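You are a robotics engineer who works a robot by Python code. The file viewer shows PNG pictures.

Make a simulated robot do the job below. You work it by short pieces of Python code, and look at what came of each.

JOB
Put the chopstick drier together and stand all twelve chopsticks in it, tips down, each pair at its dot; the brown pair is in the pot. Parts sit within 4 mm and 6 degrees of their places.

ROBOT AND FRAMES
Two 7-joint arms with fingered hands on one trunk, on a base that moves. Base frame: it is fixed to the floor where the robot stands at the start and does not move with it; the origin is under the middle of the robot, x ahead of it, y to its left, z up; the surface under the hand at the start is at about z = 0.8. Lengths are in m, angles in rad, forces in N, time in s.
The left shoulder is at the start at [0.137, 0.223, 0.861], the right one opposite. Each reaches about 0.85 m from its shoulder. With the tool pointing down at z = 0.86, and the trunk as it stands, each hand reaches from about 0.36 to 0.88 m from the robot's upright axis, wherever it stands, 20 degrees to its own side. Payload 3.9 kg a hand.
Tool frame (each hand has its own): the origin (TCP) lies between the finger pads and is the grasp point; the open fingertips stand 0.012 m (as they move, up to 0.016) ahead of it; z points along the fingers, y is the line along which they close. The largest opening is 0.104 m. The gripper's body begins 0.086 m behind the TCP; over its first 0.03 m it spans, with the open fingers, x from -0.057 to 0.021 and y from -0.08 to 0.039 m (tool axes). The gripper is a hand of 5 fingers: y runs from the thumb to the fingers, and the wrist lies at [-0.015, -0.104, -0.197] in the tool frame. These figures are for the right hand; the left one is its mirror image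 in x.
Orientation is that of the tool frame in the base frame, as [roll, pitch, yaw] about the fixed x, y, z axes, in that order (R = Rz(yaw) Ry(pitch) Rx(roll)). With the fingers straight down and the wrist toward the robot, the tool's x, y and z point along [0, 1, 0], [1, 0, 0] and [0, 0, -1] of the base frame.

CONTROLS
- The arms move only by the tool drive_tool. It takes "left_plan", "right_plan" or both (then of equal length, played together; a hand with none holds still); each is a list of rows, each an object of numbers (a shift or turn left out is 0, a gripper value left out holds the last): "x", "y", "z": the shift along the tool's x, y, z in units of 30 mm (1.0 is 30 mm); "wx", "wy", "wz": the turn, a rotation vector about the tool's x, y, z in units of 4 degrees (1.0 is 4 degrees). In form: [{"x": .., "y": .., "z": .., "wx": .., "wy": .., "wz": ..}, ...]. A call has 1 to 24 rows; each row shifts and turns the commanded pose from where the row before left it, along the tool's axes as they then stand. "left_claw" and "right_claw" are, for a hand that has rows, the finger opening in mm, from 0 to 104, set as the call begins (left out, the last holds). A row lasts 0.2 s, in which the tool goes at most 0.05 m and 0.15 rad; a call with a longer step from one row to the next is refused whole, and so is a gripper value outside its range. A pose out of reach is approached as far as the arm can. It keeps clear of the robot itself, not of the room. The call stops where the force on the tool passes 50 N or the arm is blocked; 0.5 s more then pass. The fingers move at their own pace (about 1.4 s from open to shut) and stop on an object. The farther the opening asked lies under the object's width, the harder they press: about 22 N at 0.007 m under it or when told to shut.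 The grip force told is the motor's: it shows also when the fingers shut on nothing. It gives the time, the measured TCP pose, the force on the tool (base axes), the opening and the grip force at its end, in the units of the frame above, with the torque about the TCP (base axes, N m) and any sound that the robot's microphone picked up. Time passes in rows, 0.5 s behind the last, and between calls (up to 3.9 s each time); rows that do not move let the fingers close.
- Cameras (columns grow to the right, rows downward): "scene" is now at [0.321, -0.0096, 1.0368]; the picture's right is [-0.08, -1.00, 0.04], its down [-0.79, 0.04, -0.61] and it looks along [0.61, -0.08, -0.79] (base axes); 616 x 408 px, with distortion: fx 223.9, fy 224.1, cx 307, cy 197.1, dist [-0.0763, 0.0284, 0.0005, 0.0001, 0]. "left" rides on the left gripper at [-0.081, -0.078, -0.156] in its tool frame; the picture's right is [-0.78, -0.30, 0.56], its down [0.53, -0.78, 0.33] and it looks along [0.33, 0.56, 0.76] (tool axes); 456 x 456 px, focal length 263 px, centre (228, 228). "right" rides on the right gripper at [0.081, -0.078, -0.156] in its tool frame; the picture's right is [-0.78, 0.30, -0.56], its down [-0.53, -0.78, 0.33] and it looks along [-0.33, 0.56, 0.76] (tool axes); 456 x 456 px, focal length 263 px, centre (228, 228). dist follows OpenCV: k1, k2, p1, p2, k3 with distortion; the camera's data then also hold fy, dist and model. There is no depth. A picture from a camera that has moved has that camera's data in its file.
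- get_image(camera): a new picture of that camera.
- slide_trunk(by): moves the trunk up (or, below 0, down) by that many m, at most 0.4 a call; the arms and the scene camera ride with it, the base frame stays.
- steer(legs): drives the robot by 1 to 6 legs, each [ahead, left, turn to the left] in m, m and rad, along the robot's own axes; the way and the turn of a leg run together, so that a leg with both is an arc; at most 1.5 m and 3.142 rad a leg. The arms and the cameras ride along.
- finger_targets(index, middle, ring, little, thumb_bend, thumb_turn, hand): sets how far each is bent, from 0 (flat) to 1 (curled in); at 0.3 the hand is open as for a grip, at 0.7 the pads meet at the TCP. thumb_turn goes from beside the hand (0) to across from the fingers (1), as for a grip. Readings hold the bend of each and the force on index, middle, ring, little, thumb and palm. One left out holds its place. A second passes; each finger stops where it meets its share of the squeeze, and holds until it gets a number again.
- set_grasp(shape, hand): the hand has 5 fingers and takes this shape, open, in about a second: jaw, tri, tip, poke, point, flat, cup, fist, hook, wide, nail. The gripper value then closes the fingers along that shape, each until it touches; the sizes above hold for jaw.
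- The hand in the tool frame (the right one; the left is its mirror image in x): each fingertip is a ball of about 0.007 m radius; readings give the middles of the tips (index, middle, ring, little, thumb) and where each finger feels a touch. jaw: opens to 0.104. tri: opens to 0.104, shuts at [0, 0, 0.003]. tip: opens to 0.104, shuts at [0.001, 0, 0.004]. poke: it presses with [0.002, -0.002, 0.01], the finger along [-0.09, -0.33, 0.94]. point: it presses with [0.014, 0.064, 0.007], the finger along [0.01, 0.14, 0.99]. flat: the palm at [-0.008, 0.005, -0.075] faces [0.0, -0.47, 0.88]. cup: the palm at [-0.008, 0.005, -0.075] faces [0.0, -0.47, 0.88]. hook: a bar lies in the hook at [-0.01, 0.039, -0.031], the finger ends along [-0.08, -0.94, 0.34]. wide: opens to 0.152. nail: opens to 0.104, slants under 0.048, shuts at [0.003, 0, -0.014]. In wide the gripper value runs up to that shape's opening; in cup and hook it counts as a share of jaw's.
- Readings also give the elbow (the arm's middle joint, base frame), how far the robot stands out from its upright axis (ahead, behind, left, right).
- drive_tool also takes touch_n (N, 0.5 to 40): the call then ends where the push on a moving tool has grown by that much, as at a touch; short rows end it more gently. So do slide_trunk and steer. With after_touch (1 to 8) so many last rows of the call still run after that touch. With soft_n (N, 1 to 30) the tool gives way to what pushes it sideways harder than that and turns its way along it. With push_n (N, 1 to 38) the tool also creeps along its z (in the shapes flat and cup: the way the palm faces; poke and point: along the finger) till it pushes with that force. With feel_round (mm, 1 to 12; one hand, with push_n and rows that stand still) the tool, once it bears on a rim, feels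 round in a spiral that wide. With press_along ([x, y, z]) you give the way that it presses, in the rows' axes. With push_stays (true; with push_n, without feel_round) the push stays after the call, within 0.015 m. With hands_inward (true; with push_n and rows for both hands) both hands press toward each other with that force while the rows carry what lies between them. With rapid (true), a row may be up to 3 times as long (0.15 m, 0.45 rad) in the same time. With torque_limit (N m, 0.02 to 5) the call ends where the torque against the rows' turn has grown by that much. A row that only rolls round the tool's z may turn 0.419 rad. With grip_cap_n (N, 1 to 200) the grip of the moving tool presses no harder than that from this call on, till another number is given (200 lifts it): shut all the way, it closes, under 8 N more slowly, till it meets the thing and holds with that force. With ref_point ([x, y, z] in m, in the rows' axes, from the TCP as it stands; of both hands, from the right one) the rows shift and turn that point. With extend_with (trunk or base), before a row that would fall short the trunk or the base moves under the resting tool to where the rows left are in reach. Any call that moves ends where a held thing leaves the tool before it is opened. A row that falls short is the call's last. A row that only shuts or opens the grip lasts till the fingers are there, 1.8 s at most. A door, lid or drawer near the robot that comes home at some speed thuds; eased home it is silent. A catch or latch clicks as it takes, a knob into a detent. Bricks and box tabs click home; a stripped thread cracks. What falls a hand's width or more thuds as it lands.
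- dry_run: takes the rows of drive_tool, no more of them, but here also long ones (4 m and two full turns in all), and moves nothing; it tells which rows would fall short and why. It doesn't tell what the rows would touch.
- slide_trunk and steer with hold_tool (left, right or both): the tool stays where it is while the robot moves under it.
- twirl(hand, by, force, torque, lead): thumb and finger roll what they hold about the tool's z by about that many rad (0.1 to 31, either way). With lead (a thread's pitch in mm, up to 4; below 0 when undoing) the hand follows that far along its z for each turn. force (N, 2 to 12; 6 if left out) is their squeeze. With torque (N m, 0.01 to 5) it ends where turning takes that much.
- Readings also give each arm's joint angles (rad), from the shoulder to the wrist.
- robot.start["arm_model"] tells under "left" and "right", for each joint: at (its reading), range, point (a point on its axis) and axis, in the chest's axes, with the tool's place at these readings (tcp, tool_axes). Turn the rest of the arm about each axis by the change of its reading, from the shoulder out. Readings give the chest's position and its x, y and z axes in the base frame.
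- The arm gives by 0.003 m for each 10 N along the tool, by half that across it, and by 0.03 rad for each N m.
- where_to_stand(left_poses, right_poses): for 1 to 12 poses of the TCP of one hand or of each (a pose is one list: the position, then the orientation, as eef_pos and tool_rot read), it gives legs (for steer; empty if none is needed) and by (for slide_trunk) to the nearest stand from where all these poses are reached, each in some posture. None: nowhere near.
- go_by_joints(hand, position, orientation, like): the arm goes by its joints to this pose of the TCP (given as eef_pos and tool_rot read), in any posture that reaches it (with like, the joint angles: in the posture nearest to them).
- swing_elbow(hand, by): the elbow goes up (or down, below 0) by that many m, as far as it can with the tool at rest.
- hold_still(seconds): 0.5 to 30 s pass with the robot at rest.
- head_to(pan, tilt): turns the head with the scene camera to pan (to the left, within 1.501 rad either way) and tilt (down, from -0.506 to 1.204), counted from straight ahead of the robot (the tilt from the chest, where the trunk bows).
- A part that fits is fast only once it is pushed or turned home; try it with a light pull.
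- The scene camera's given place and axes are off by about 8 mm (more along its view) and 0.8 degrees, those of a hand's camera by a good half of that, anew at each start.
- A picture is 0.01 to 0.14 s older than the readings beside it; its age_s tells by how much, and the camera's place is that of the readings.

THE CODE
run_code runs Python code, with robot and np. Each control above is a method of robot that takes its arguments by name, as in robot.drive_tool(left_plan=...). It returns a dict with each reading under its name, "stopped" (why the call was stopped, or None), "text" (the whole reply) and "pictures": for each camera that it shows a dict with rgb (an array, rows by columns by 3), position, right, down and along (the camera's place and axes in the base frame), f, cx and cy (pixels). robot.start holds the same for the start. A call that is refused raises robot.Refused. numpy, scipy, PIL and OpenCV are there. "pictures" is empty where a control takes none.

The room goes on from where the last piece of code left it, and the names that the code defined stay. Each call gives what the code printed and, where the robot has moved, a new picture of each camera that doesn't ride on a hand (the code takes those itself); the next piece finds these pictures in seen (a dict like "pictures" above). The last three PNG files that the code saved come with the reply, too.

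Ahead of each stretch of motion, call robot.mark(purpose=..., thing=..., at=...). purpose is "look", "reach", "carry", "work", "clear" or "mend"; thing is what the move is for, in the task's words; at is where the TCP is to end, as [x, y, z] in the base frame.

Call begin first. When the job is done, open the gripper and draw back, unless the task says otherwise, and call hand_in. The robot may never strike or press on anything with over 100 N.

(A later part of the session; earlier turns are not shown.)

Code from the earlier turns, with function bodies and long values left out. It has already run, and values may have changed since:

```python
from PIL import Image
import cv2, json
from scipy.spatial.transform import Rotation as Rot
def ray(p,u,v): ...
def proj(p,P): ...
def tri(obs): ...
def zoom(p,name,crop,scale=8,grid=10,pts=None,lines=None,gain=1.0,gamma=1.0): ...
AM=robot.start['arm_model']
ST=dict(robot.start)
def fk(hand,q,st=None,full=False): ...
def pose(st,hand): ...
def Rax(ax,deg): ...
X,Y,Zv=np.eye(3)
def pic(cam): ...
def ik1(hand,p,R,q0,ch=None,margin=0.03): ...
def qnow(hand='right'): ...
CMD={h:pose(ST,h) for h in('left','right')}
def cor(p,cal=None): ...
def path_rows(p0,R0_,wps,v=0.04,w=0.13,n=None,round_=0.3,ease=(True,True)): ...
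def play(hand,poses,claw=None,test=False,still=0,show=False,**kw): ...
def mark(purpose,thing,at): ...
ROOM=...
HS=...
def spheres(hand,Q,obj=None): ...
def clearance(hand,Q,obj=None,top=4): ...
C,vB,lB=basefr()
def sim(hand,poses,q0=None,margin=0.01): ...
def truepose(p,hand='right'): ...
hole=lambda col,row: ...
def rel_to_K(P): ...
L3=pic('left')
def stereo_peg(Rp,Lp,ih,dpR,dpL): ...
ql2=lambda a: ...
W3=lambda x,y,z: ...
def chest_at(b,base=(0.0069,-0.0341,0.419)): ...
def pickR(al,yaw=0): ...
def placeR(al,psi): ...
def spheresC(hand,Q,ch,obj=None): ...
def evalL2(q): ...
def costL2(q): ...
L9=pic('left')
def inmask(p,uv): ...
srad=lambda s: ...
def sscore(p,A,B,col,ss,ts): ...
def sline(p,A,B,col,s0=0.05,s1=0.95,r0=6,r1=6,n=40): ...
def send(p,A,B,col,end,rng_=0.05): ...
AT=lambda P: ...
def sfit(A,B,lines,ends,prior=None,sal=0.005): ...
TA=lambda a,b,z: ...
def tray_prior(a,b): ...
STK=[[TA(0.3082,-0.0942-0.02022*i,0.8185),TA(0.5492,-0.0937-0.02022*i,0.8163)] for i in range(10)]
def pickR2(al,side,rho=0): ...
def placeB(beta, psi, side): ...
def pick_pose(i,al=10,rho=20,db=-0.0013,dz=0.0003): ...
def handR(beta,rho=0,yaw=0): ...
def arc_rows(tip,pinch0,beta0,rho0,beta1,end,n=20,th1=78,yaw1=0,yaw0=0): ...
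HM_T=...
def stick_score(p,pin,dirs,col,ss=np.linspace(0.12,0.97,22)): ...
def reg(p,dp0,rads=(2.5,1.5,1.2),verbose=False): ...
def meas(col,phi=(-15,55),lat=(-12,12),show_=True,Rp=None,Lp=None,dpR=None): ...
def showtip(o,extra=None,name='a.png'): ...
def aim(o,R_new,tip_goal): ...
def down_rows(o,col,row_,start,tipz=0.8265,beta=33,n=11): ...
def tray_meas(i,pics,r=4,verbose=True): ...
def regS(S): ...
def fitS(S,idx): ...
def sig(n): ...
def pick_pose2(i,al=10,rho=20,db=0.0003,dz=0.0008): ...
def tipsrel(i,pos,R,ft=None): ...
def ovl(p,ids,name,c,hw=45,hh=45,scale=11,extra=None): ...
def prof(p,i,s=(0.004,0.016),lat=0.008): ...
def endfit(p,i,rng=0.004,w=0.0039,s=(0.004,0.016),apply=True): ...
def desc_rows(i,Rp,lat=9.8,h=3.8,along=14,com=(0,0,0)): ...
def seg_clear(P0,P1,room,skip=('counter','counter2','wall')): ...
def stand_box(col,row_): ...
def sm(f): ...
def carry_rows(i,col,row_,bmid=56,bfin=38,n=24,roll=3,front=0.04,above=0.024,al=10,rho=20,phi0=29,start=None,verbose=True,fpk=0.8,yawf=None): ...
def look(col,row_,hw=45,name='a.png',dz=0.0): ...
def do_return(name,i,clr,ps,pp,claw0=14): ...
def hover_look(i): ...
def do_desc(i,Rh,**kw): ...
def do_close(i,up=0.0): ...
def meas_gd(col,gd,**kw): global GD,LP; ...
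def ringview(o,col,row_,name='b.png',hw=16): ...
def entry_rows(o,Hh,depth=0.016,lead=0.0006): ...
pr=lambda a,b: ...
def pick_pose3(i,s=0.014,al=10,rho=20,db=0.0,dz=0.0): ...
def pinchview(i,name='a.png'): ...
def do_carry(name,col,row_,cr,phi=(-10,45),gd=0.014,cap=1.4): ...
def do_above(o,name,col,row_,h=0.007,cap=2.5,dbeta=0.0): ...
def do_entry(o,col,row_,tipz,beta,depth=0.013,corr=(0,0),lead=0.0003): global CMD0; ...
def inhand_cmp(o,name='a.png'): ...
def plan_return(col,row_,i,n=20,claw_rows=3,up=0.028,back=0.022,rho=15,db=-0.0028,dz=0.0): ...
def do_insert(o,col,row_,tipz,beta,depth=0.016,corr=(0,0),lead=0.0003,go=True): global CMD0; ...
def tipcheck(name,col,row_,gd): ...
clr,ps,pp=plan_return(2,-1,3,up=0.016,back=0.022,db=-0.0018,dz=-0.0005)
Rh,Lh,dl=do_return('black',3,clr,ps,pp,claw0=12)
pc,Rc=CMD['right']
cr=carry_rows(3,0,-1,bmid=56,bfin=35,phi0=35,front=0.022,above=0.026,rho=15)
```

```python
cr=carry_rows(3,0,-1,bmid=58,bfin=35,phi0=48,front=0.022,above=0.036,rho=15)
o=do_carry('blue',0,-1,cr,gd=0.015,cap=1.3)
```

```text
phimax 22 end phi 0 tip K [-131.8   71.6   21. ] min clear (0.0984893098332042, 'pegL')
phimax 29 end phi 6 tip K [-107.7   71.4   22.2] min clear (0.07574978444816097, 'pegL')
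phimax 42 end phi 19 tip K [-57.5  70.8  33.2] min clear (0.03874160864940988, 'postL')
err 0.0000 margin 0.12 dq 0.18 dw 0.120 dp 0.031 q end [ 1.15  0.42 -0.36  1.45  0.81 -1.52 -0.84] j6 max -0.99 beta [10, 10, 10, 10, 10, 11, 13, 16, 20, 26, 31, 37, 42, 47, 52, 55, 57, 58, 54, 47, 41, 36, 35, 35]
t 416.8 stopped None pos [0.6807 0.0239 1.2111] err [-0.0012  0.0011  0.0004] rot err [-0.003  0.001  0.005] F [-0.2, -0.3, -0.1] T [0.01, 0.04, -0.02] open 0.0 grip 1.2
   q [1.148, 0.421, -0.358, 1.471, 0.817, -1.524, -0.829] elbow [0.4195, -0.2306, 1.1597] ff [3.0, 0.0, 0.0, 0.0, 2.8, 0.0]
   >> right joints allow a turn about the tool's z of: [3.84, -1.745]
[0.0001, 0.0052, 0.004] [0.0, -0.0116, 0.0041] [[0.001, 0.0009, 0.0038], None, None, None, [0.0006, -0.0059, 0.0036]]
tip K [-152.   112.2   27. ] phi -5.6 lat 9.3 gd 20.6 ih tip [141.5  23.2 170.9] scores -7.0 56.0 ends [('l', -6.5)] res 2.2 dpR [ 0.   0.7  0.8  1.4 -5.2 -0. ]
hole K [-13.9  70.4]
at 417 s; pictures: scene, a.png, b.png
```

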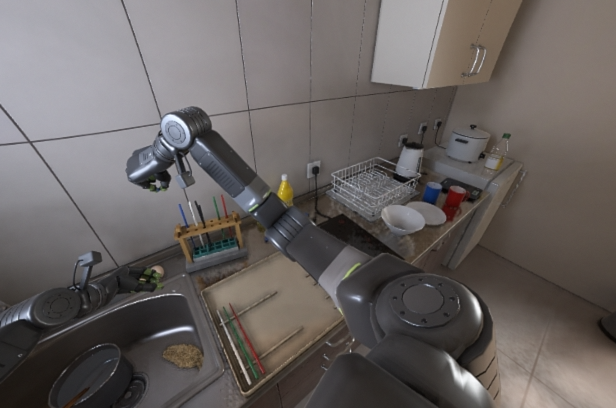

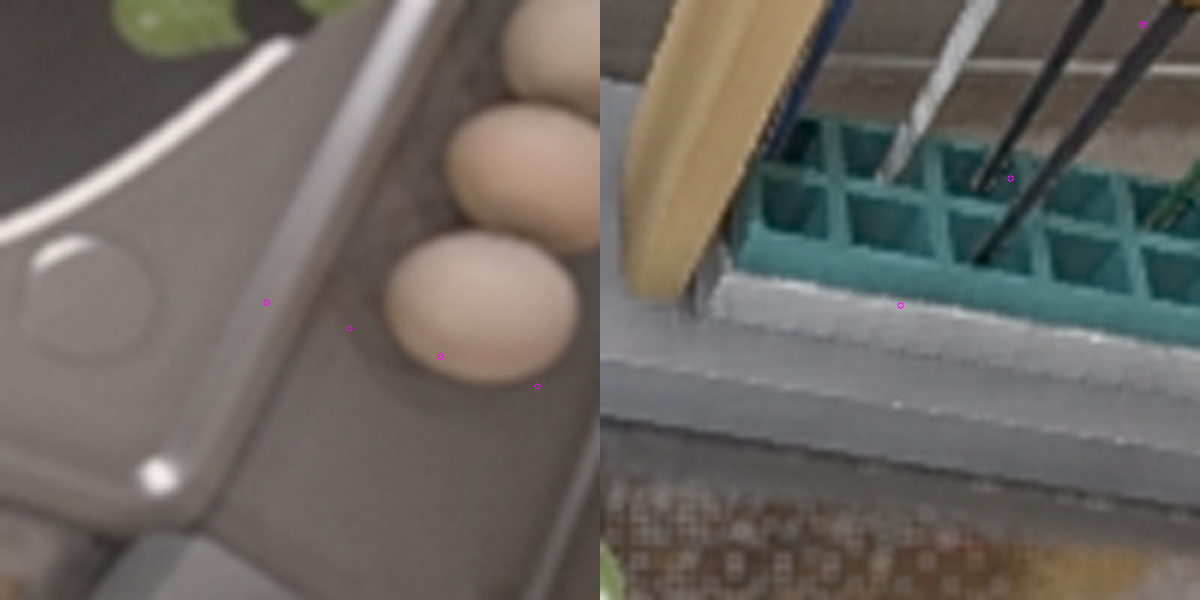

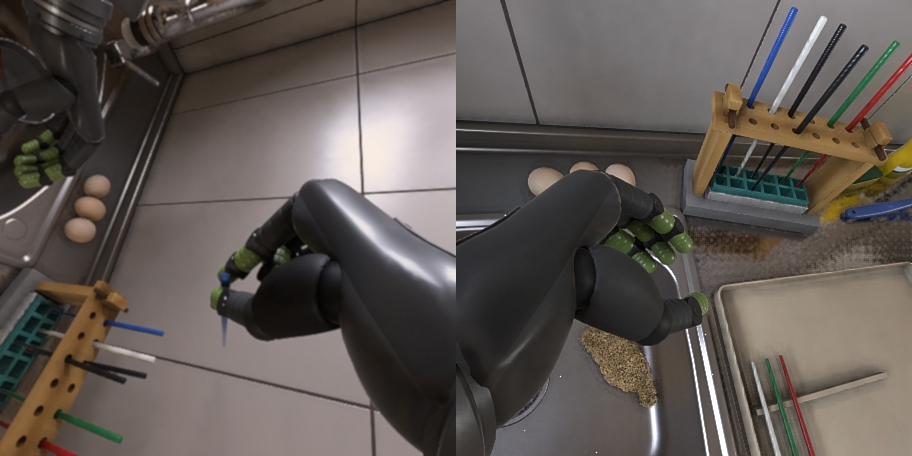

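```python
Rp=pic('right'); Sp=pic('scene'); regS(Sp); Lp=pic('left')
pos,R=truepose(Rp); ft=np.array(ST['right_fingertips']); pin=pos+R@((ft[0]+ft[4])/2)
o_,d_=ray(cor(Rp),224,346)
ts=np.linspace(0.2,0.6,2000); Pt=o_+ts[:,None]*d_; T=Pt[np.abs(np.linalg.norm(Pt-pin,axis=1)-0.226).argmin()]
e=(T-pin)/np.linalg.norm(T-pin); print(pin,T,rel_to_K(T),'phi',np.degrees(np.arctan2(e@vB,-e[2])),'lat',np.degrees(np.arcsin(e@lB)),(R.T@(T-pos)*1e3).round())
zoom(cor(Sp),'a.png',(120,140,250,270),8,gamma=0.7,pts=[pin,T]); zoom(cor(Rp),'b.png',(190,240,290,360),8,gamma=0.7,pts=[pin,T]);
```

```text
[0.6816 0.0217 1.2072] [0.8929 0.0155 1.1273] [ 78.5  84.2 166.8] phi 69.27092772722683 lat 2.749177442091291 [-127.    2.  191.]
at 417 s; pictures: a.png, b.png
```

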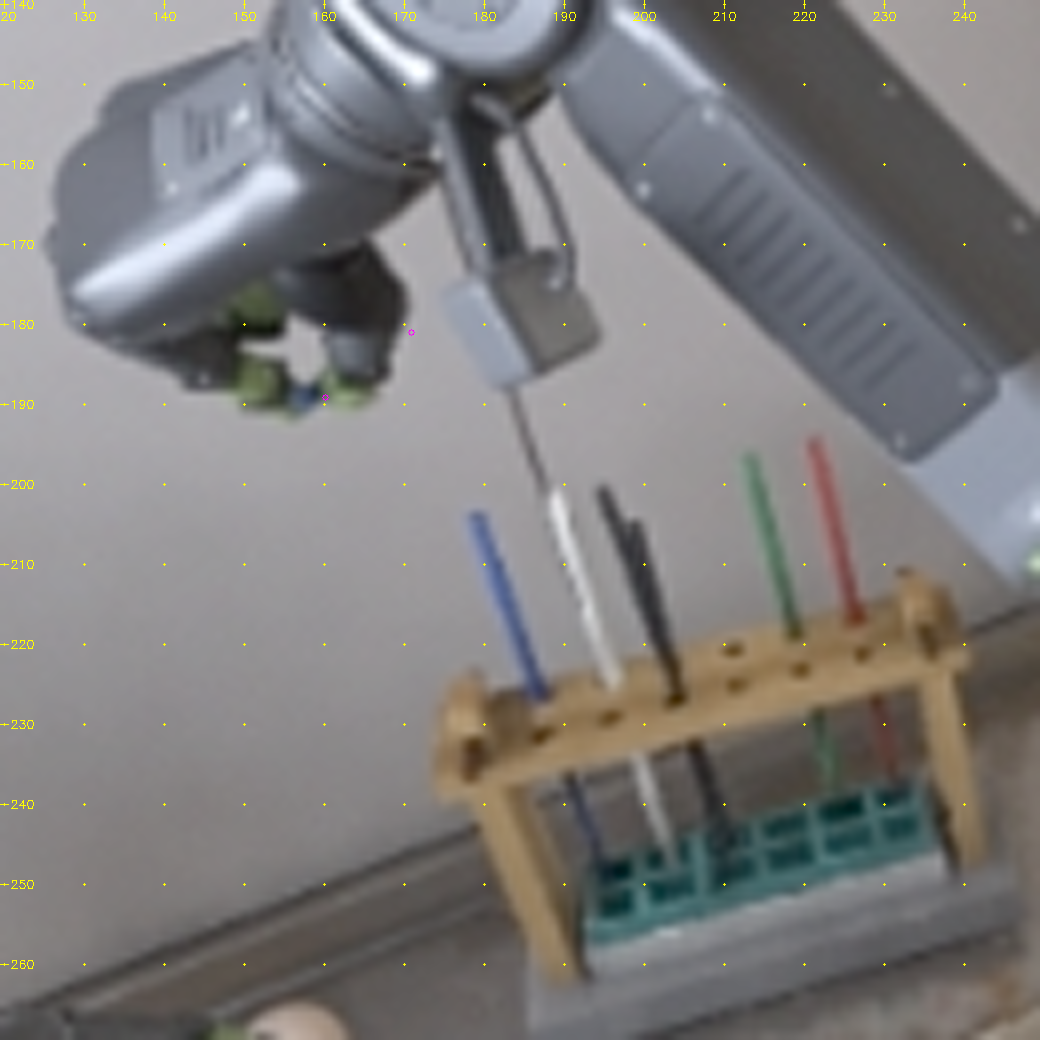

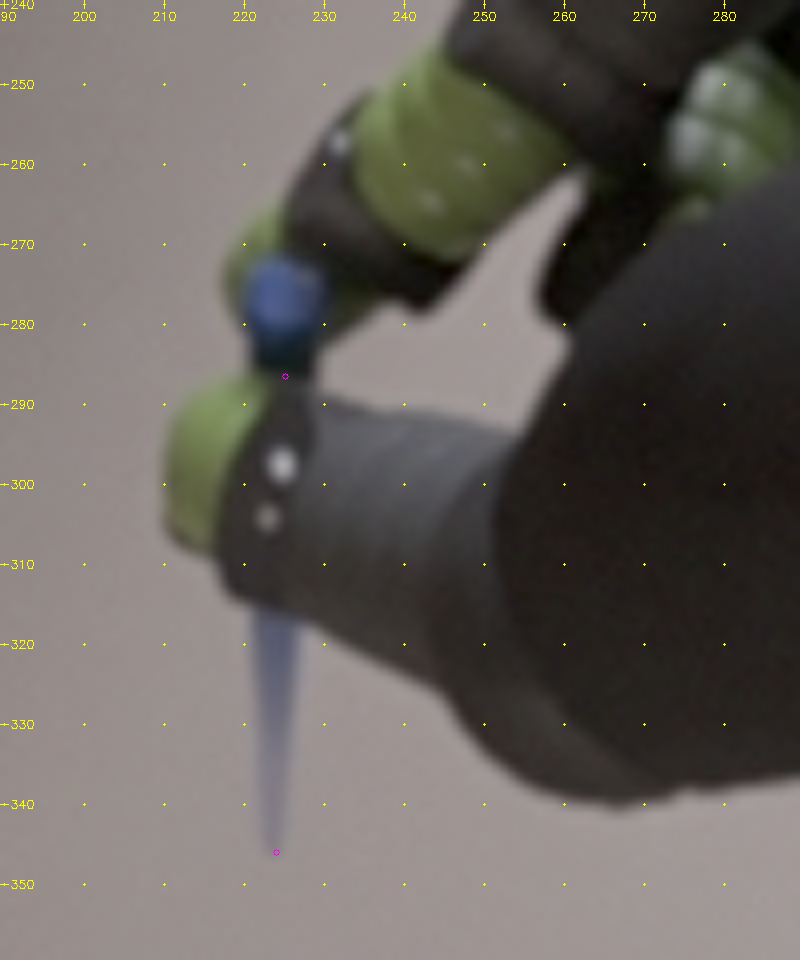

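```python
print(np.array(AM['right']['range']).round(2))
pc,Rc=CMD['right']; ihT=R.T@(T-pos); H=hole(0,-1)
oo=dict(B=T,pos=pos,e=e)
for yaw in(0,15,30,-15):
  for db_ in(-20,-26,-32,-40):
    R1=Rax(Zv,yaw)@Rax(vB,-2.7)@Rax(lB,-db_)@Rc; g=aim(oo,R1,H+0.008*Zv)
    rows=path_rows(pc,Rc,[g],n=10); Q,e_=sim('right',rows); rg=np.array(AM['right']['range'])
    print(yaw,db_,g[0].round(3),'err %.4f'%e_.max(),Q[-1].round(2),'margin %.2f'%np.minimum(Q-rg[:,0],rg[:,1]-Q).min())
```

```text
[[-1.15  2.97]
 [-0.4   2.57]
 [-2.57  2.57]
 [ 0.03  2.51]
 [-2.86  2.86]
 [-2.01  2.01]
 [-3.    3.  ]]
0 -20 [0.631 0.02  1.126] err 0.0000 [ 1.03  0.4  -0.32  1.44  0.93 -1.66 -0.7 ] margin 0.34
0 -26 [0.648 0.02  1.143] err 0.0000 [ 1.15  0.37 -0.32  1.24  0.97 -1.71 -0.73] margin 0.30
0 -32 [0.666 0.019 1.158] err 0.0000 [ 1.29  0.34 -0.32  0.98  0.99 -1.73 -0.79] margin 0.28
0 -40 [0.693 0.018 1.175] err 0.0000 [ 1.6   0.25 -0.34  0.32  0.97 -1.67 -1.  ] margin 0.29
15 -20 [ 0.634 -0.024  1.126] err 0.0000 [ 1.04  0.49 -0.27  1.36  1.14 -1.74 -1.  ] margin 0.27
15 -26 [ 0.65  -0.021  1.143] err 0.0000 [ 1.19  0.44 -0.3   1.12  1.14 -1.8  -1.03] margin 0.21
15 -32 [ 0.668 -0.017  1.158] err 0.0000 [ 1.36  0.38 -0.33  0.8   1.11 -1.83 -1.11] margin 0.18
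15 -40 [ 0.694 -0.011  1.175] err 0.0246 [ 1.54  0.32 -0.37  0.44  1.07 -1.85 -1.19] margin 0.09
30 -20 [ 0.648 -0.067  1.126] err 0.0000 [ 1.12  0.54 -0.28  1.14  1.28 -1.85 -1.36] margin 0.15
30 -26 [ 0.662 -0.059  1.143] err 0.0000 [ 1.3   0.47 -0.34  0.87  1.23 -1.91 -1.4 ] margin 0.10
30 -32 [ 0.679 -0.051  1.158] err 0.0000 [ 1.56  0.36 -0.42  0.36  1.13 -1.9  -1.56] margin 0.11
30 -40 [ 0.703 -0.038  1.175] err 0.0473 [ 1.73  0.28 -0.49  0.04  1.05 -1.91 -1.62] margin 0.01
-15 -20 [0.64  0.064 1.126] err 0.0000 [ 1.07  0.29 -0.4   1.4   0.69 -1.61 -0.43] margin 0.39
-15 -26 [0.657 0.06  1.143] err 0.0000 [ 1.16  0.28 -0.36  1.24  0.76 -1.63 -0.47] margin 0.37
-15 -32 [0.674 0.054 1.158] err 0.0000 [ 1.27  0.27 -0.33  1.02  0.82 -1.64 -0.52] margin 0.37
-15 -40 [0.7   0.046 1.175] err 0.0000 [ 1.48  0.23 -0.31  0.59  0.87 -1.6  -0.64] margin 0.39
at 417 s; pictures: none, as the robot has not moved
```

```python
Rg=Rax(vB,-2.7)@Rax(lB,35)@Rc; g=aim(oo,Rg,H-0.022*vB+0.024*Zv); rv=Rot.from_matrix(Rg@Rc.T).as_rotvec(); off=pc-pos
c1=pc-0.085*vB+0.012*Zv; c2=g[0]-0.035*vB+0.03*Zv; rows=[]; n=12
wt=np.ones(n); wt[:2]=[0.4,0.8]; wt[-3:]=[0.8,0.5,0.2]
for s in np.cumsum(wt)/wt.sum():
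    p=(1-s)**3*pc+3*(1-s)**2*s*c1+3*(1-s)*s*s*c2+s**3*g[0]; Rk_=Rot.from_rotvec(sm((s-0.08)/0.88)*rv).as_matrix()@Rc; rows.append((p,Rk_))
    Tt=p-off+Rk_@Rc.T@(T-pos); print(p.round(3),rel_to_K(Tt),seg_clear(p,Tt,ROOM))
t=play('right',rows,test=True)
assert min(seg_clear(p,p-off+Rk_@Rc.T@(T-pos),ROOM)[0] for p,Rk_ in rows)>0.015 and 'every row' in t
mark('mend','blue chopstick',g[0]); d=play('right',rows)
o=meas_gd('blue',0.015,phi=(25,48),lat=(-6,6)); ringview(o,0,-1)
```

```text
[0.672 0.024 1.212] [ 68.5  84.2 168.3] (0.07623681230909712, 's0b')
[0.655 0.025 1.214] [ 51.4  84.1 169.4] (0.07104906185903037, 's0b')
[0.64  0.026 1.215] [ 32.2  83.2 162. ] (0.0581980114431276, 's0b')
[0.63  0.026 1.215] [ 14.6  81.7 146.5] (0.0417531532105495, 's0b')
[0.624 0.026 1.213] [ -2.1  79.7 126.1] (0.02271743018104377, 's0b')
[0.623 0.025 1.21 ] [-17.7  77.4 103.6] (0.023800733831112614, 's0b')
[0.626 0.024 1.206] [-31.4  75.1  81.8] (0.037488875351774906, 's0b')
[0.632 0.023 1.201] [-41.4  73.   62.5] (0.04558824903516849, 'postL')
[0.639 0.022 1.194] [-45.4  71.4  46.6] (0.03617738238618143, 'postL')
[0.647 0.021 1.187] [-42.7  70.6  36.9] (0.030027483277422, 'postL')
[0.652 0.021 1.183] [-38.   70.5  32.2] (0.02611232870085791, 'postL')
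[0.654 0.02  1.181] [-35.8  70.5  30.3] (0.024762129125235247, 'postL')
12 rows: every row is in reach
t 419.5 stopped None pos [0.6532 0.0233 1.1802] err [-0.0012  0.0028 -0.0009] rot err [-0.     0.001  0.01 ] F [0.6, 0.8, 0.0] T [-0.01, -0.02, 0.03] open 0.0 grip 1.1
   q [1.326, 0.326, -0.311, 0.977, 1.019, -1.798, -0.73] elbow [0.4285, -0.1935, 1.2077] ff [2.9, 0.0, 0.0, 0.0, 2.8, 0.1]
   >> right joints allow a turn about the tool's z of: [2.793, -0.349]
tip K [-29.5  72.9  26. ] phi 35.5 lat 0.1 gd 12.5 ih tip [-132.     3.   190.6] scores 79.0 126.0 ends [('r', 4.3), ('l', 3.4)] res 2.0 dpR [-0.1  0.9  0.3  1.8 -1.2  1.2]
at 420 s; pictures: scene, a.png, b.png
```

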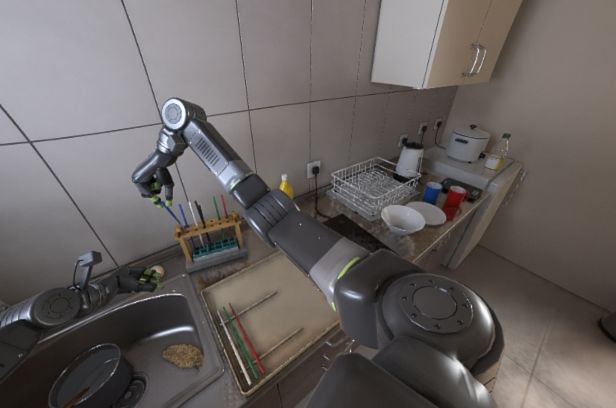

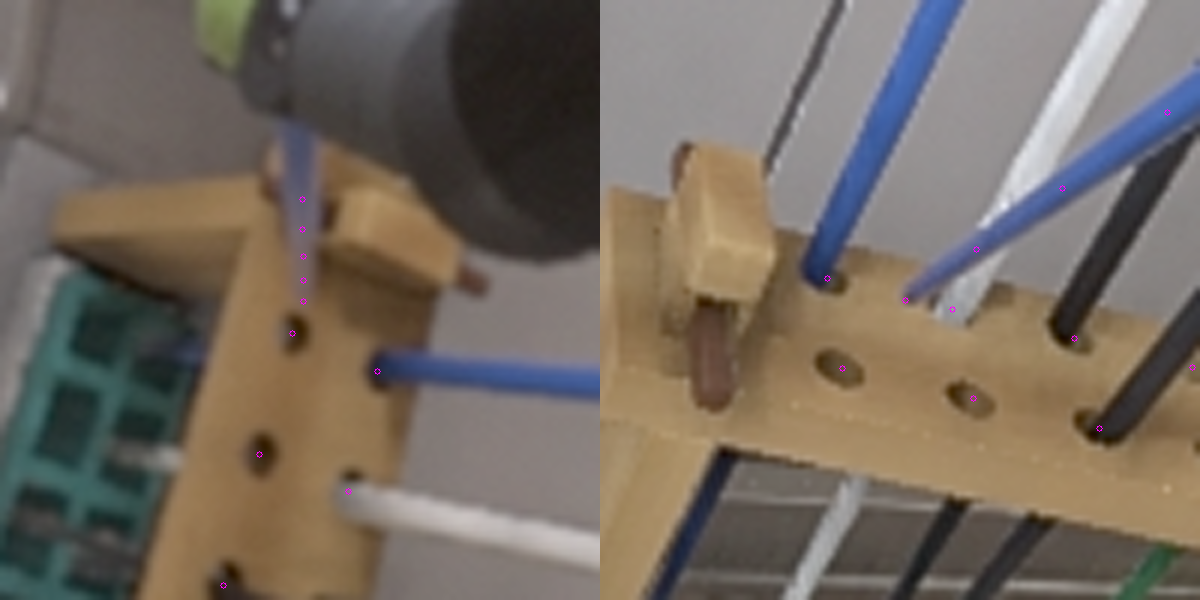

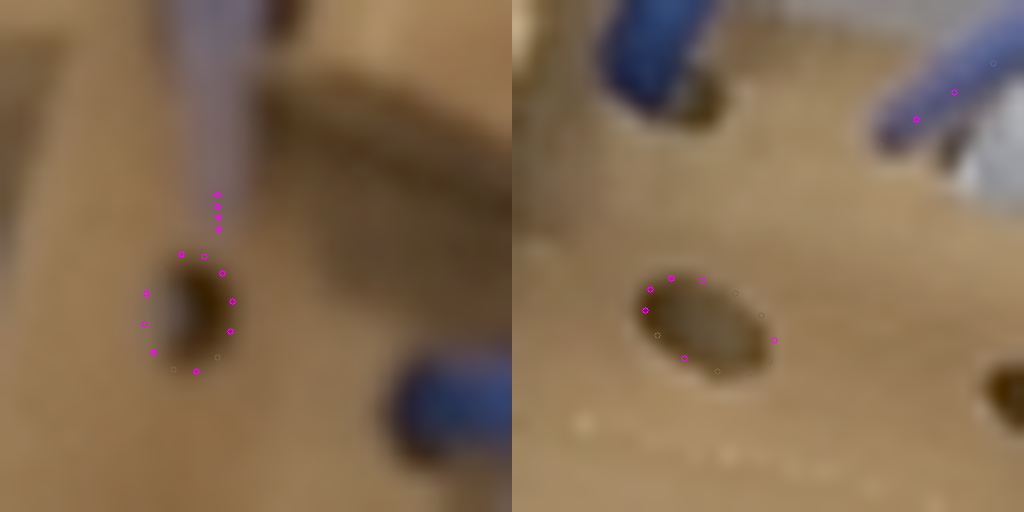

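```python
def tipzoom(o,name='a.png',hw=14):
    ims=[]
    for p in(o['Rp'],o['Lp']):
        uv=proj(cor(p),o['B'])[0]; u_,v_=int(uv[0]),int(uv[1]); print(uv.round(1))
        im=p['rgb'][v_-hw:v_+hw,u_-hw:u_+hw].astype(float)
        ims.append(zoom(cor(p),None,(u_-hw,v_-hw,u_+hw,v_+hw),20,grid=5,gamma=0.8,gain=1.3,pts=[o['B']]))
    Image.fromarray(np.hstack(ims)).save(name)
tipzoom(o)
p=o['Rp']; uv=proj(cor(p),o['B'])[0].astype(int); im=p['rgb'].astype(int); print((im[uv[1]-4:uv[1]+9,uv[0]-4:uv[0]+5,2]-im[uv[1]-4:uv[1]+9,uv[0]-4:uv[0]+5,0]),uv)
```

```text
[227.1 346.8]
[307.5 109.6]
[[-61 -55 -43 -28 -22 -23 -27 -31 -34]
 [-63 -57 -44 -29 -22 -23 -29 -35 -39]
 [-65 -58 -45 -31 -23 -25 -32 -39 -42]
 [-66 -60 -48 -33 -26 -28 -35 -42 -45]
 [-66 -61 -51 -39 -33 -35 -41 -46 -49]
 [-66 -60 -53 -45 -41 -44 -48 -52 -52]
 [-63 -57 -51 -47 -47 -51 -55 -57 -56]
 [-57 -49 -44 -43 -46 -52 -57 -58 -58]
 [-49 -39 -33 -34 -41 -50 -56 -59 -59]
 [-43 -30 -25 -27 -35 -45 -55 -58 -60]
 [-40 -28 -23 -26 -33 -44 -53 -59 -61]
 [-42 -29 -26 -28 -35 -45 -54 -60 -61]
 [-48 -38 -33 -35 -41 -49 -57 -60 -62]] [227 346]
at 420 s; pictures: a.png
```

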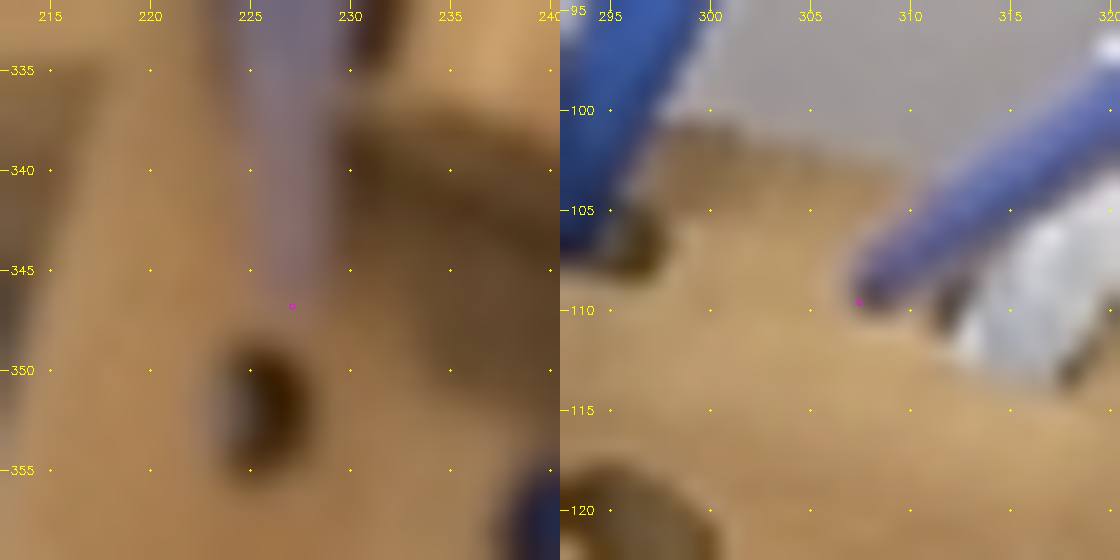

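```python
CMD0=CMD['right']; pc,Rc=CMD0; e=o['e']; H=hole(0,-1)
tipz=lambda z:H+e/(-e[2])*(-z)-0.0015*(e/(-e[2]))*[1,1,0]
h0=o['B'][2]-H[2]; dv=tipz(h0)-o['B']; print(dv)
rows=[(pc+tipz(z)-(1-f)*dv-o['B'],Rc) for z,f in((0.022,0.3),(0.014,0.75),(0.007,1),(0.002,1),(-0.002,1),(-0.005,1))]
mark('carry','blue chopstick',hole(0,-1)+[0,0,0.1]); d=play('right',rows,grip_cap_n=1.0)
Rp,Lp=look(0,-1,hw=25,name='b.png')
a=np.hstack([o['Rp']['rgb'][255:365,195:265],Rp['rgb'][255:365,195:265]]); Image.fromarray(cv2.resize(a,None,fx=7,fy=7,interpolation=cv2.INTER_CUBIC)).save('a.png')
```

```text
[-0.0041 -0.0022  0.    ]
t 421.2 stopped None pos [0.6721 0.0191 1.1492] err [-0.0002  0.0025 -0.001 ] rot err [0.001 0.001 0.007] F [0.8, 0.6, -0.9] T [-0.01, 0.02, 0.02] open 0.0 grip 0.7
   q [1.307, 0.33, -0.318, 0.894, 1.009, -1.735, -0.812] elbow [0.4327, -0.1959, 1.2042] ff [3.0, 0.1, 0.0, 0.0, 2.9, 0.1]
   >> right joints allow a turn about the tool's z of: [2.793, -0.349]
at 421 s; pictures: scene, b.png, a.png
```

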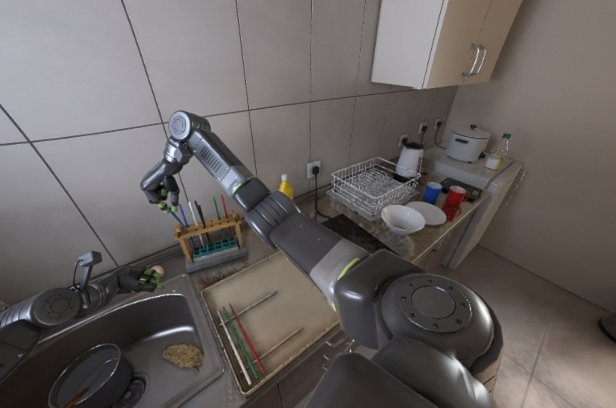

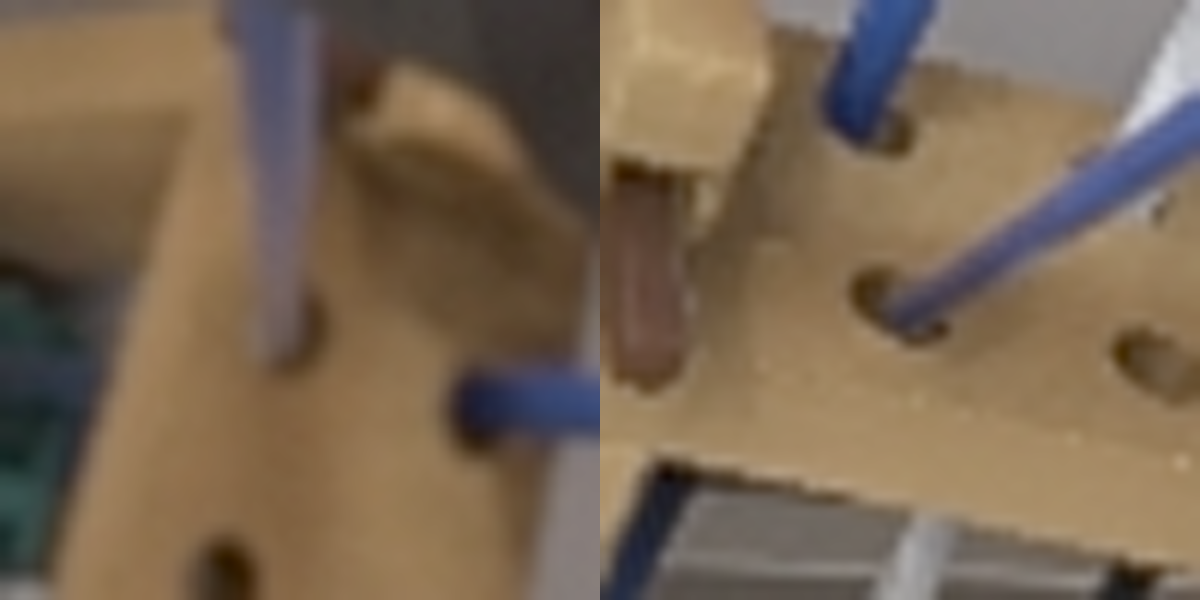

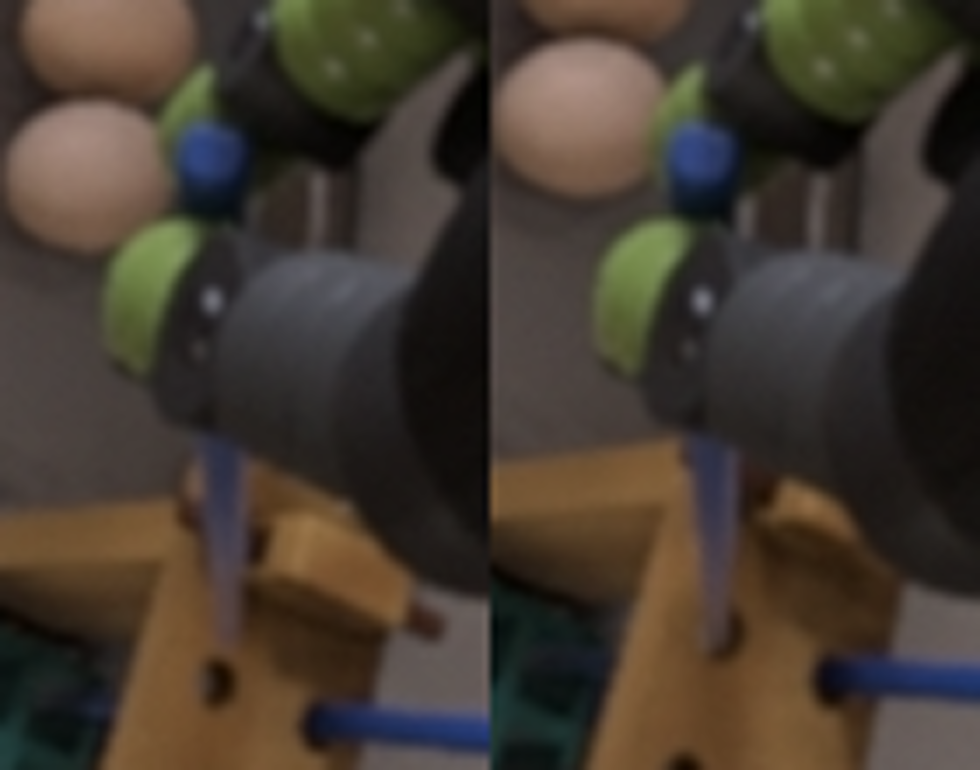

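```python
off=CMD0[0]-o['pos']; lp=0.241-o['gd']; ihP=o['ihA']+(o['ihB']-o['ihA'])*o['gd']/0.241; Rc=CMD0[1]; rows=[]
b0=np.degrees(np.arctan2(Rc[:,2]@vB,-Rc[2,2])); print(b0,lp)
sched=[(34.5,6,0.03),(32,7,0.12),(28.5,9,0.26),(24.5,12,0.42),(20.5,16,0.57),(16.5,22,0.7),(12.5,31,0.82),(8.5,44,0.92),(5,60,0.98),(2,77,1),(0.3,92,1),(0,106,1),(0,116,1),(0,120,1)]
for ph,s,f in sched:
    ee=np.sin(np.radians(ph))*vB-np.cos(np.radians(ph))*Zv; P=H+0.001*vB+f*(0.001*vB+0.001*lB)-(lp-s/1e3)*ee
    R_=Rax(vB,2.0*f)@Rax(lB,(b0-35)*f)@Rc; rows.append((P+off-(R_@Rc.T@o['R'])@ihP,R_))
Q,e_=sim('right',rows); print(e_.max(),Q[:,3].round(2),Q[-1].round(2),clearance('right',Q,None,3)); print(np.array([p for p,_ in rows]).round(3),CMD['right'][0])
t=play('right',rows,test=True)
if 'every row' in t:
    d=play('right',rows); look(0,-1,hw=100,dz=-0.04,name='b.png'); print(ST['right_fingertips'][0],ST['right_fingertips'][4],d.get('right_touch')); tipcheck('blue',0,-1,o['gd'])
```

```text
0.03714488031773452 0.22851548153743728
2.896679597741362e-14 [0.85 0.87 0.9  0.94 0.96 0.97 0.96 0.94 0.91 0.86 0.82 0.81 0.81 0.81] [ 1.17  0.35 -0.36  0.81  0.86 -1.08 -1.26] [(0.006, 's0b', 'hand0', 13), (0.012, 's1b', 'hand0', 13), (0.024, 's2f', 'hand2', 13)]
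[[0.678 0.017 1.153]
 [0.686 0.016 1.157]
 [0.698 0.015 1.162]
 [0.713 0.014 1.166]
 [0.728 0.013 1.168]
 [0.744 0.012 1.167]
 [0.759 0.011 1.162]
 [0.775 0.009 1.151]
 [0.787 0.009 1.136]
 [0.797 0.008 1.12 ]
 [0.801 0.007 1.105]
 [0.802 0.007 1.091]
 [0.802 0.007 1.081]
 [0.802 0.007 1.077]] [0.6723 0.0166 1.1502]
14 rows: every row is in reach
t 424.4 stopped None pos [0.8006 0.0086 1.0775] err [-0.0012  0.0012  0.0004] rot err [0.003 0.005 0.005] F [0.5, 0.3, -0.7] T [-0.01, -0.02, 0.0] open 0.0 grip 0.9
   q [1.157, 0.351, -0.36, 0.829, 0.859, -1.093, -1.251] elbow [0.4171, -0.2093, 1.1595] ff [0.1, 0.1, 0.0, 0.1, 0.0, 0.1]
   >> right joints allow a turn about the tool's z of: [2.618, -0.349]
   >> heard: thud
[0.0022, 0.0045, 0.0037] [0.0006, -0.0074, 0.0025] None
tip K [ -29.7   57.9 -115.4] phi -1.5 lat -2.1 gd 15.9 ih tip [142.2 -25.  177.4] scores -17.0 44.0 ends [('r', -6.0)] res 9.0 dpR [ 0.1 -0.   0.2  2.9 -1.9  3.9]
tip from hole axis (fwd,left) mm -15.3 -12.1 z 0.8507
at 424 s; pictures: scene, b.png, a.png
```

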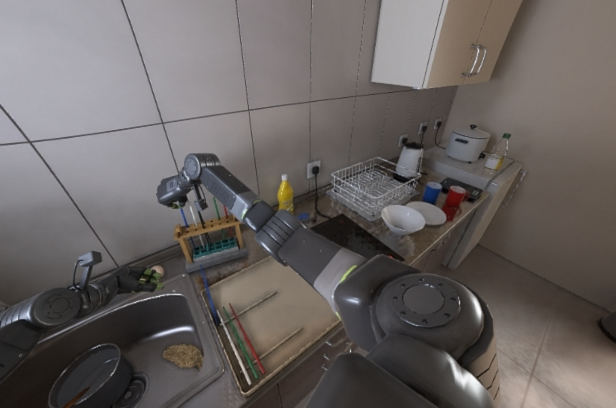

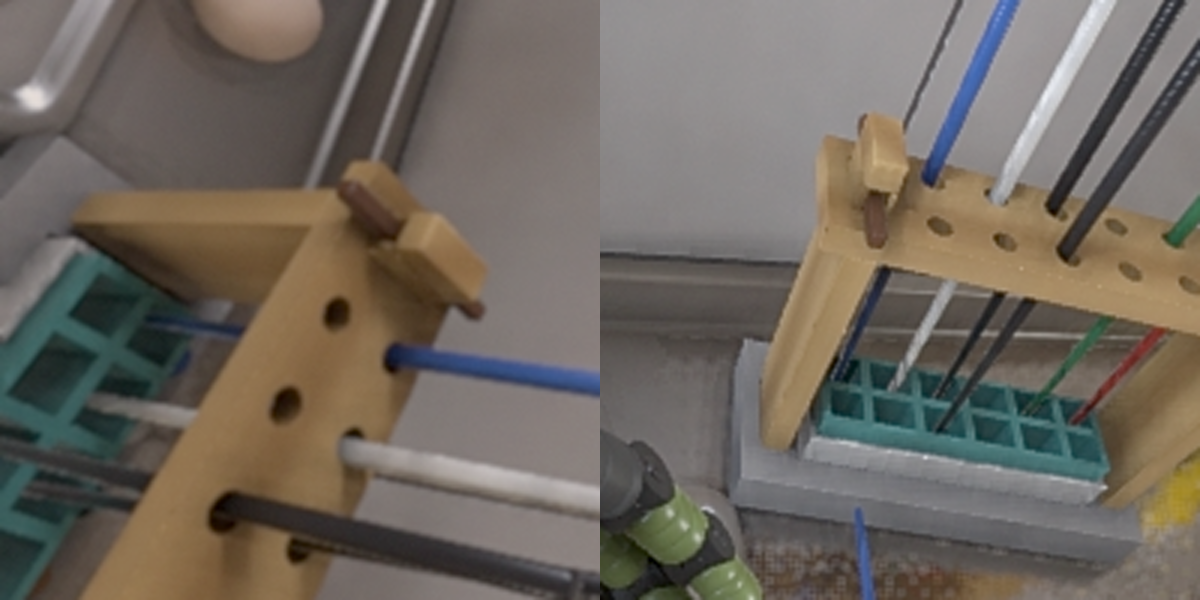

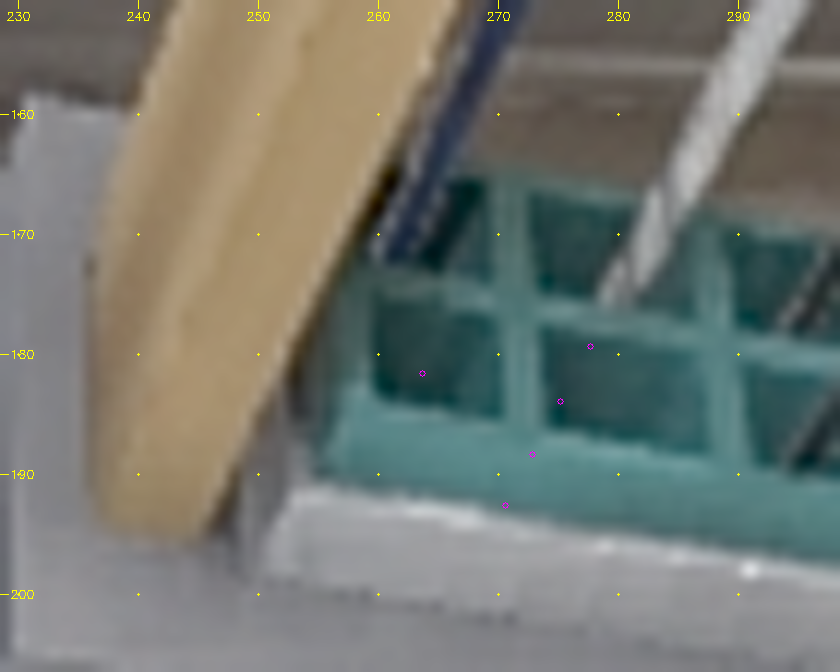

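```python
Lw=pic('left'); Sw=pic('scene'); Rw=pic('right'); regS(Sw); Lw['masks']=[L3['masks'][0]]; reg(Lw,L9['dp'],(1.5,1.2)); Rw['masks']=[HM_T]
zoom(cor(Lw),'a.png',(220,190,420,456),4,grid=20,gamma=0.8,lines=[tuple(STK[i]) for i in range(3)])
zoom(cor(Sw),'b.png',(170,240,300,400),7,grid=20,gamma=0.7,lines=[tuple(STK[i]) for i in range(3)])
Image.fromarray(cv2.resize(Rw['rgb'],None,fx=2,fy=2,interpolation=cv2.INTER_CUBIC)).save('c.png')
print((Lw['dp']*1e3).round(1))
```

```text
[ 0.4 -1.2  1.7  0.3 -2.5  0.5]
at 424 s; pictures: a.png, b.png, c.png
```

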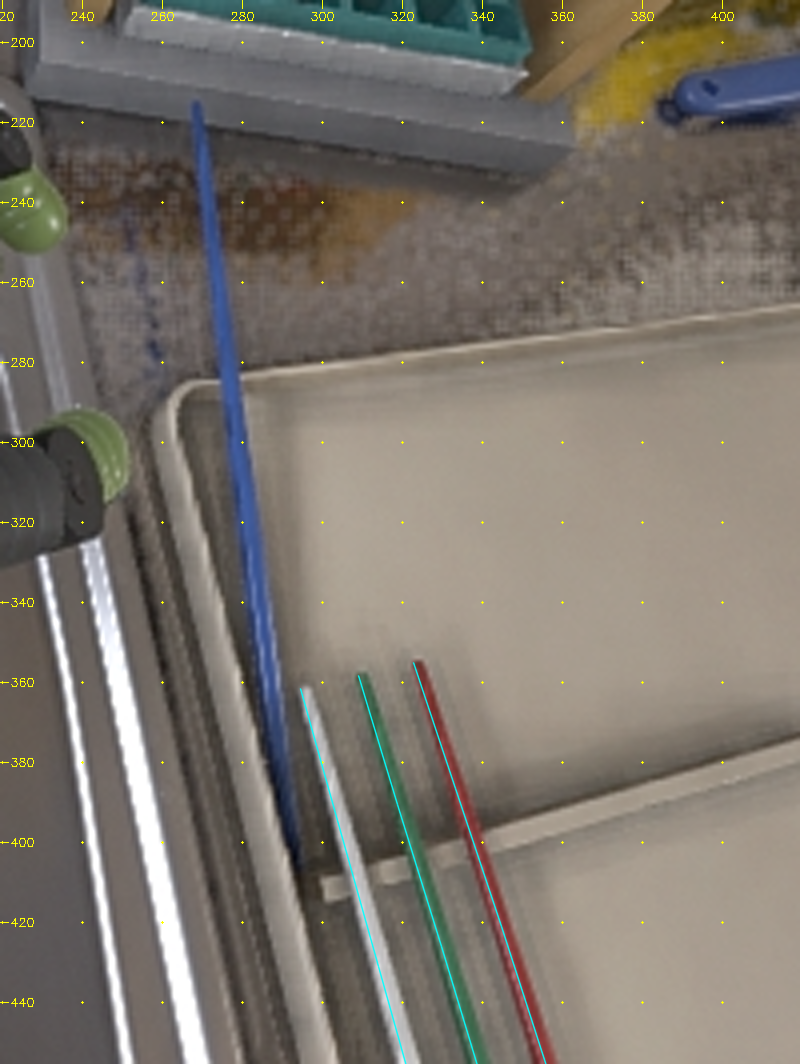

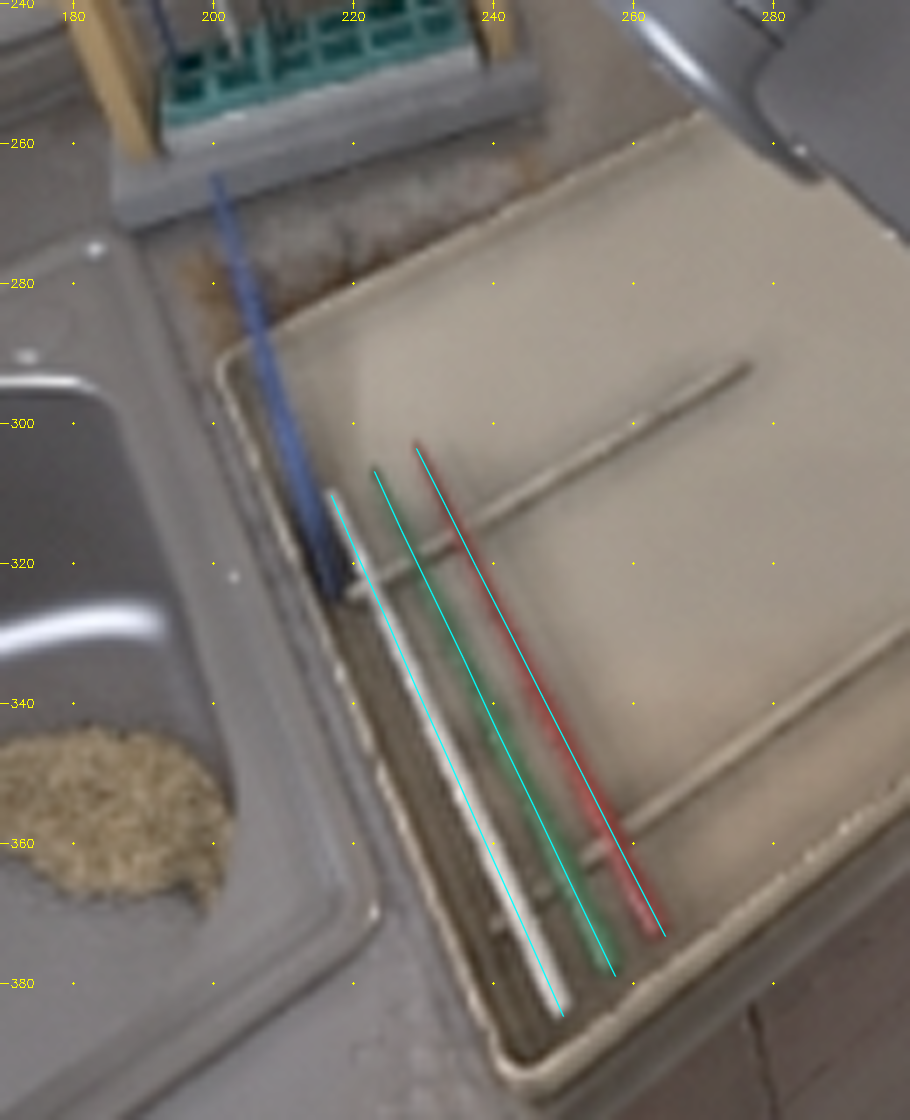

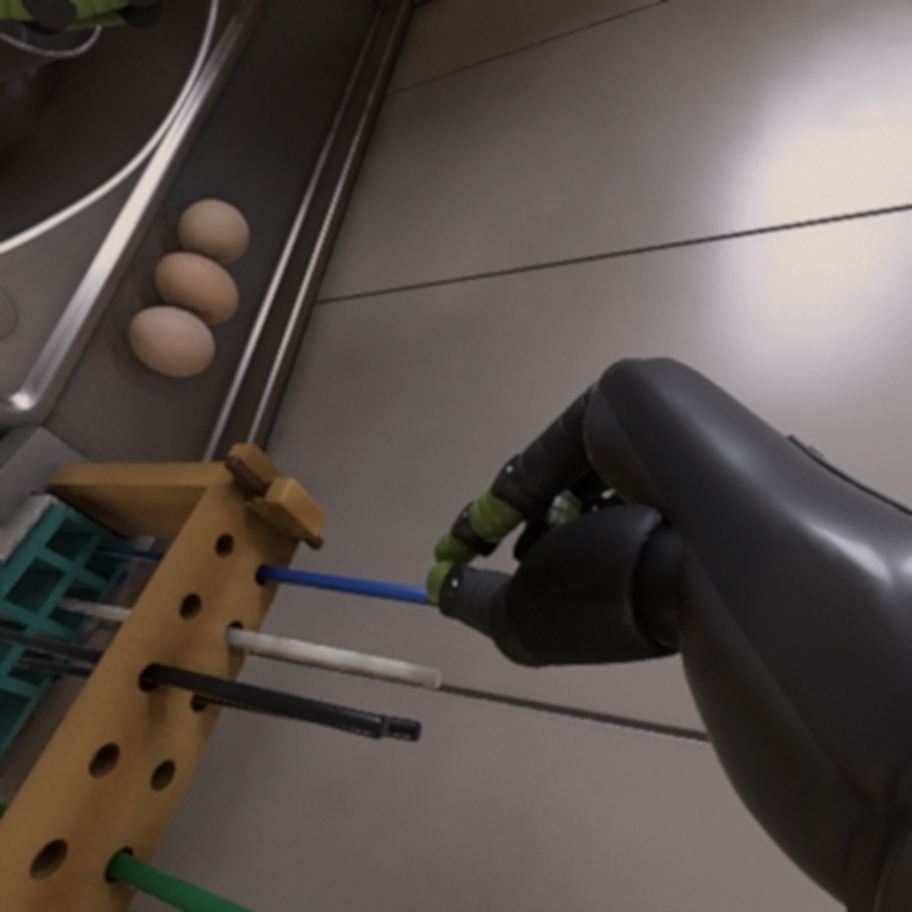

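```python
B,r1=tri([(cor(Lw),268.6,214.6),(cor(Sw),200.3,264.2)]); A,r2=tri([(cor(Lw),293.0,406),(cor(Sw),217.6,325.3)]); print(AT(A),AT(B),np.linalg.norm(B-A),r1,r2)
pr=lambda a,b:[(a[2]-0.8087)/0.001,(np.linalg.norm(b-a)-0.241)/0.001,(a[2]+(b[2]-a[2])*(0.643-AT(a)[0])/(AT(b)[0]-AT(a)[0])-0.8268)/0.001]
for rr in(3,1.5):
    ls=[sline(Lw,A,B,'blue',s0=0.15,s1=0.97,r0=rr,r1=rr),sline(Sw,A,B,'blue',s0=0.1,s1=0.95,r0=rr,r1=rr)]; ls[1]['sig']=1.0
    es=[m for m in(send(p,A,B,'blue',1,0.03) for p in(Lw,)) if m]
    A,B=sfit(A,B,ls,es,prior=pr); print(AT(A),AT(B),[m['off'] for m in ls],sfit.r.round(1))
STK[3]=[A,B]; e=(B-A)/np.linalg.norm(B-A); print([AT(A+s*e) for s in(0.08,0.1,0.12)])
rim=[(TA(0.45,-0.073,0.824),TA(0.63,-0.073,0.824)),(TA(0.644,-0.085,0.824),TA(0.644,-0.2,0.824))]
zoom(cor(Lw),'a.png',(240,200,340,430),5,grid=20,gamma=0.8,lines=[(A,B)]+rim)
print(HS)
SL,nl=spheres('left',qnow('left')[None]); offL=pose(ST,'left')[0]-fk('left',qnow('left'))[0]; SL=SL[0].copy(); SL[:,:3]+=offL
def hands_clear(Q):
    S,nr=spheres('right',np.atleast_2d(Q)); D=np.linalg.norm(S[:,:,None,:3]-SL[None,None,:,:3],axis=-1)-S[:,:,None,3]-SL[None,None,:,3]; t,i,j=np.unravel_index(D.argmin(),D.shape); return round(float(D.min()),3),nr[i],nl[j],int(t)
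for rho in(7,15,22):
    pp,Rp_=pick_pose3(3,0.1,al=10,rho=rho); q,e_,_=ik1('right',pp,Rp_,np.array([0.5,0.7,-0.3,1.2,1.4,-1.2,-1.4])); q2,_,_=ik1('right',pp+0.03*Zv,Rp_,q); print(rho,pp,q.round(2),e_,hands_clear(q),hands_clear(q2))
```

```text
[ 0.5059 -0.0798  0.8092] [ 0.7418 -0.103   0.8444] 0.23963870570396736 [array([ 0.2, -0.3]), array([-0. ,  0.2])] [array([-0.3,  0.3]), array([ 0.1, -0.2])]
[ 0.5056 -0.08    0.8087] [ 0.7433 -0.104   0.8404] [(np.float64(-0.1), np.float64(-0.7)), (np.float64(-0.1), np.float64(-0.4))] [ 0.   0.1 -0.2 -0.7  0.  -0.  -0.  -0.   0.  -0.  -0.1  0.1 -0.   0.   0.2]
[ 0.5055 -0.0801  0.8087] [ 0.7433 -0.104   0.8404] [(np.float64(0.1), np.float64(0.0)), (np.float64(-0.3), np.float64(-0.7))] [ 0.   0.1 -0.3 -0.7  0.  -0.  -0.   0.  -0.  -0.  -0.  -0.  -0.   0.   0.2]
[array([ 0.5844, -0.088 ,  0.8192]), array([ 0.6042, -0.09  ,  0.8218]), array([ 0.6239, -0.092 ,  0.8245])]
[[ 0.     0.     0.     0.016]
 [ 0.     0.025 -0.03   0.018]
 [ 0.    -0.03  -0.03   0.016]
 [-0.035  0.025 -0.04   0.02 ]
 [-0.017  0.02  -0.08   0.04 ]
 [ 0.    -0.045 -0.07   0.024]
 [-0.015 -0.02  -0.12   0.04 ]
 [-0.015 -0.06  -0.15   0.04 ]
 [ 0.081 -0.078 -0.156  0.03 ]
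 [ 0.04  -0.085 -0.17   0.02 ]]
7 [ 0.611  -0.0032  0.8254] [ 0.6   0.46 -0.43  1.1   1.26 -1.08 -1.28] 2.946679243122267e-16 (0.059, 'hand4', 'hand0', 0) (0.046, 'hand4', 'hand0', 0)
15 [ 0.611  -0.0037  0.8253] [ 0.56  0.45 -0.34  1.06  1.4  -1.07 -1.43] 2.6215811861079435e-16 (0.069, 'hand4', 'hand0', 0) (0.057, 'hand4', 'hand0', 0)
22 [ 0.6111 -0.0041  0.8251] [ 0.53  0.43 -0.27  0.99  1.53 -1.08 -1.57] 1.2889635099897729e-16 (0.079, 'hand4', 'hand0', 0) (0.068, 'hand4', 'hand0', 0)
at 424 s; pictures: a.png
```

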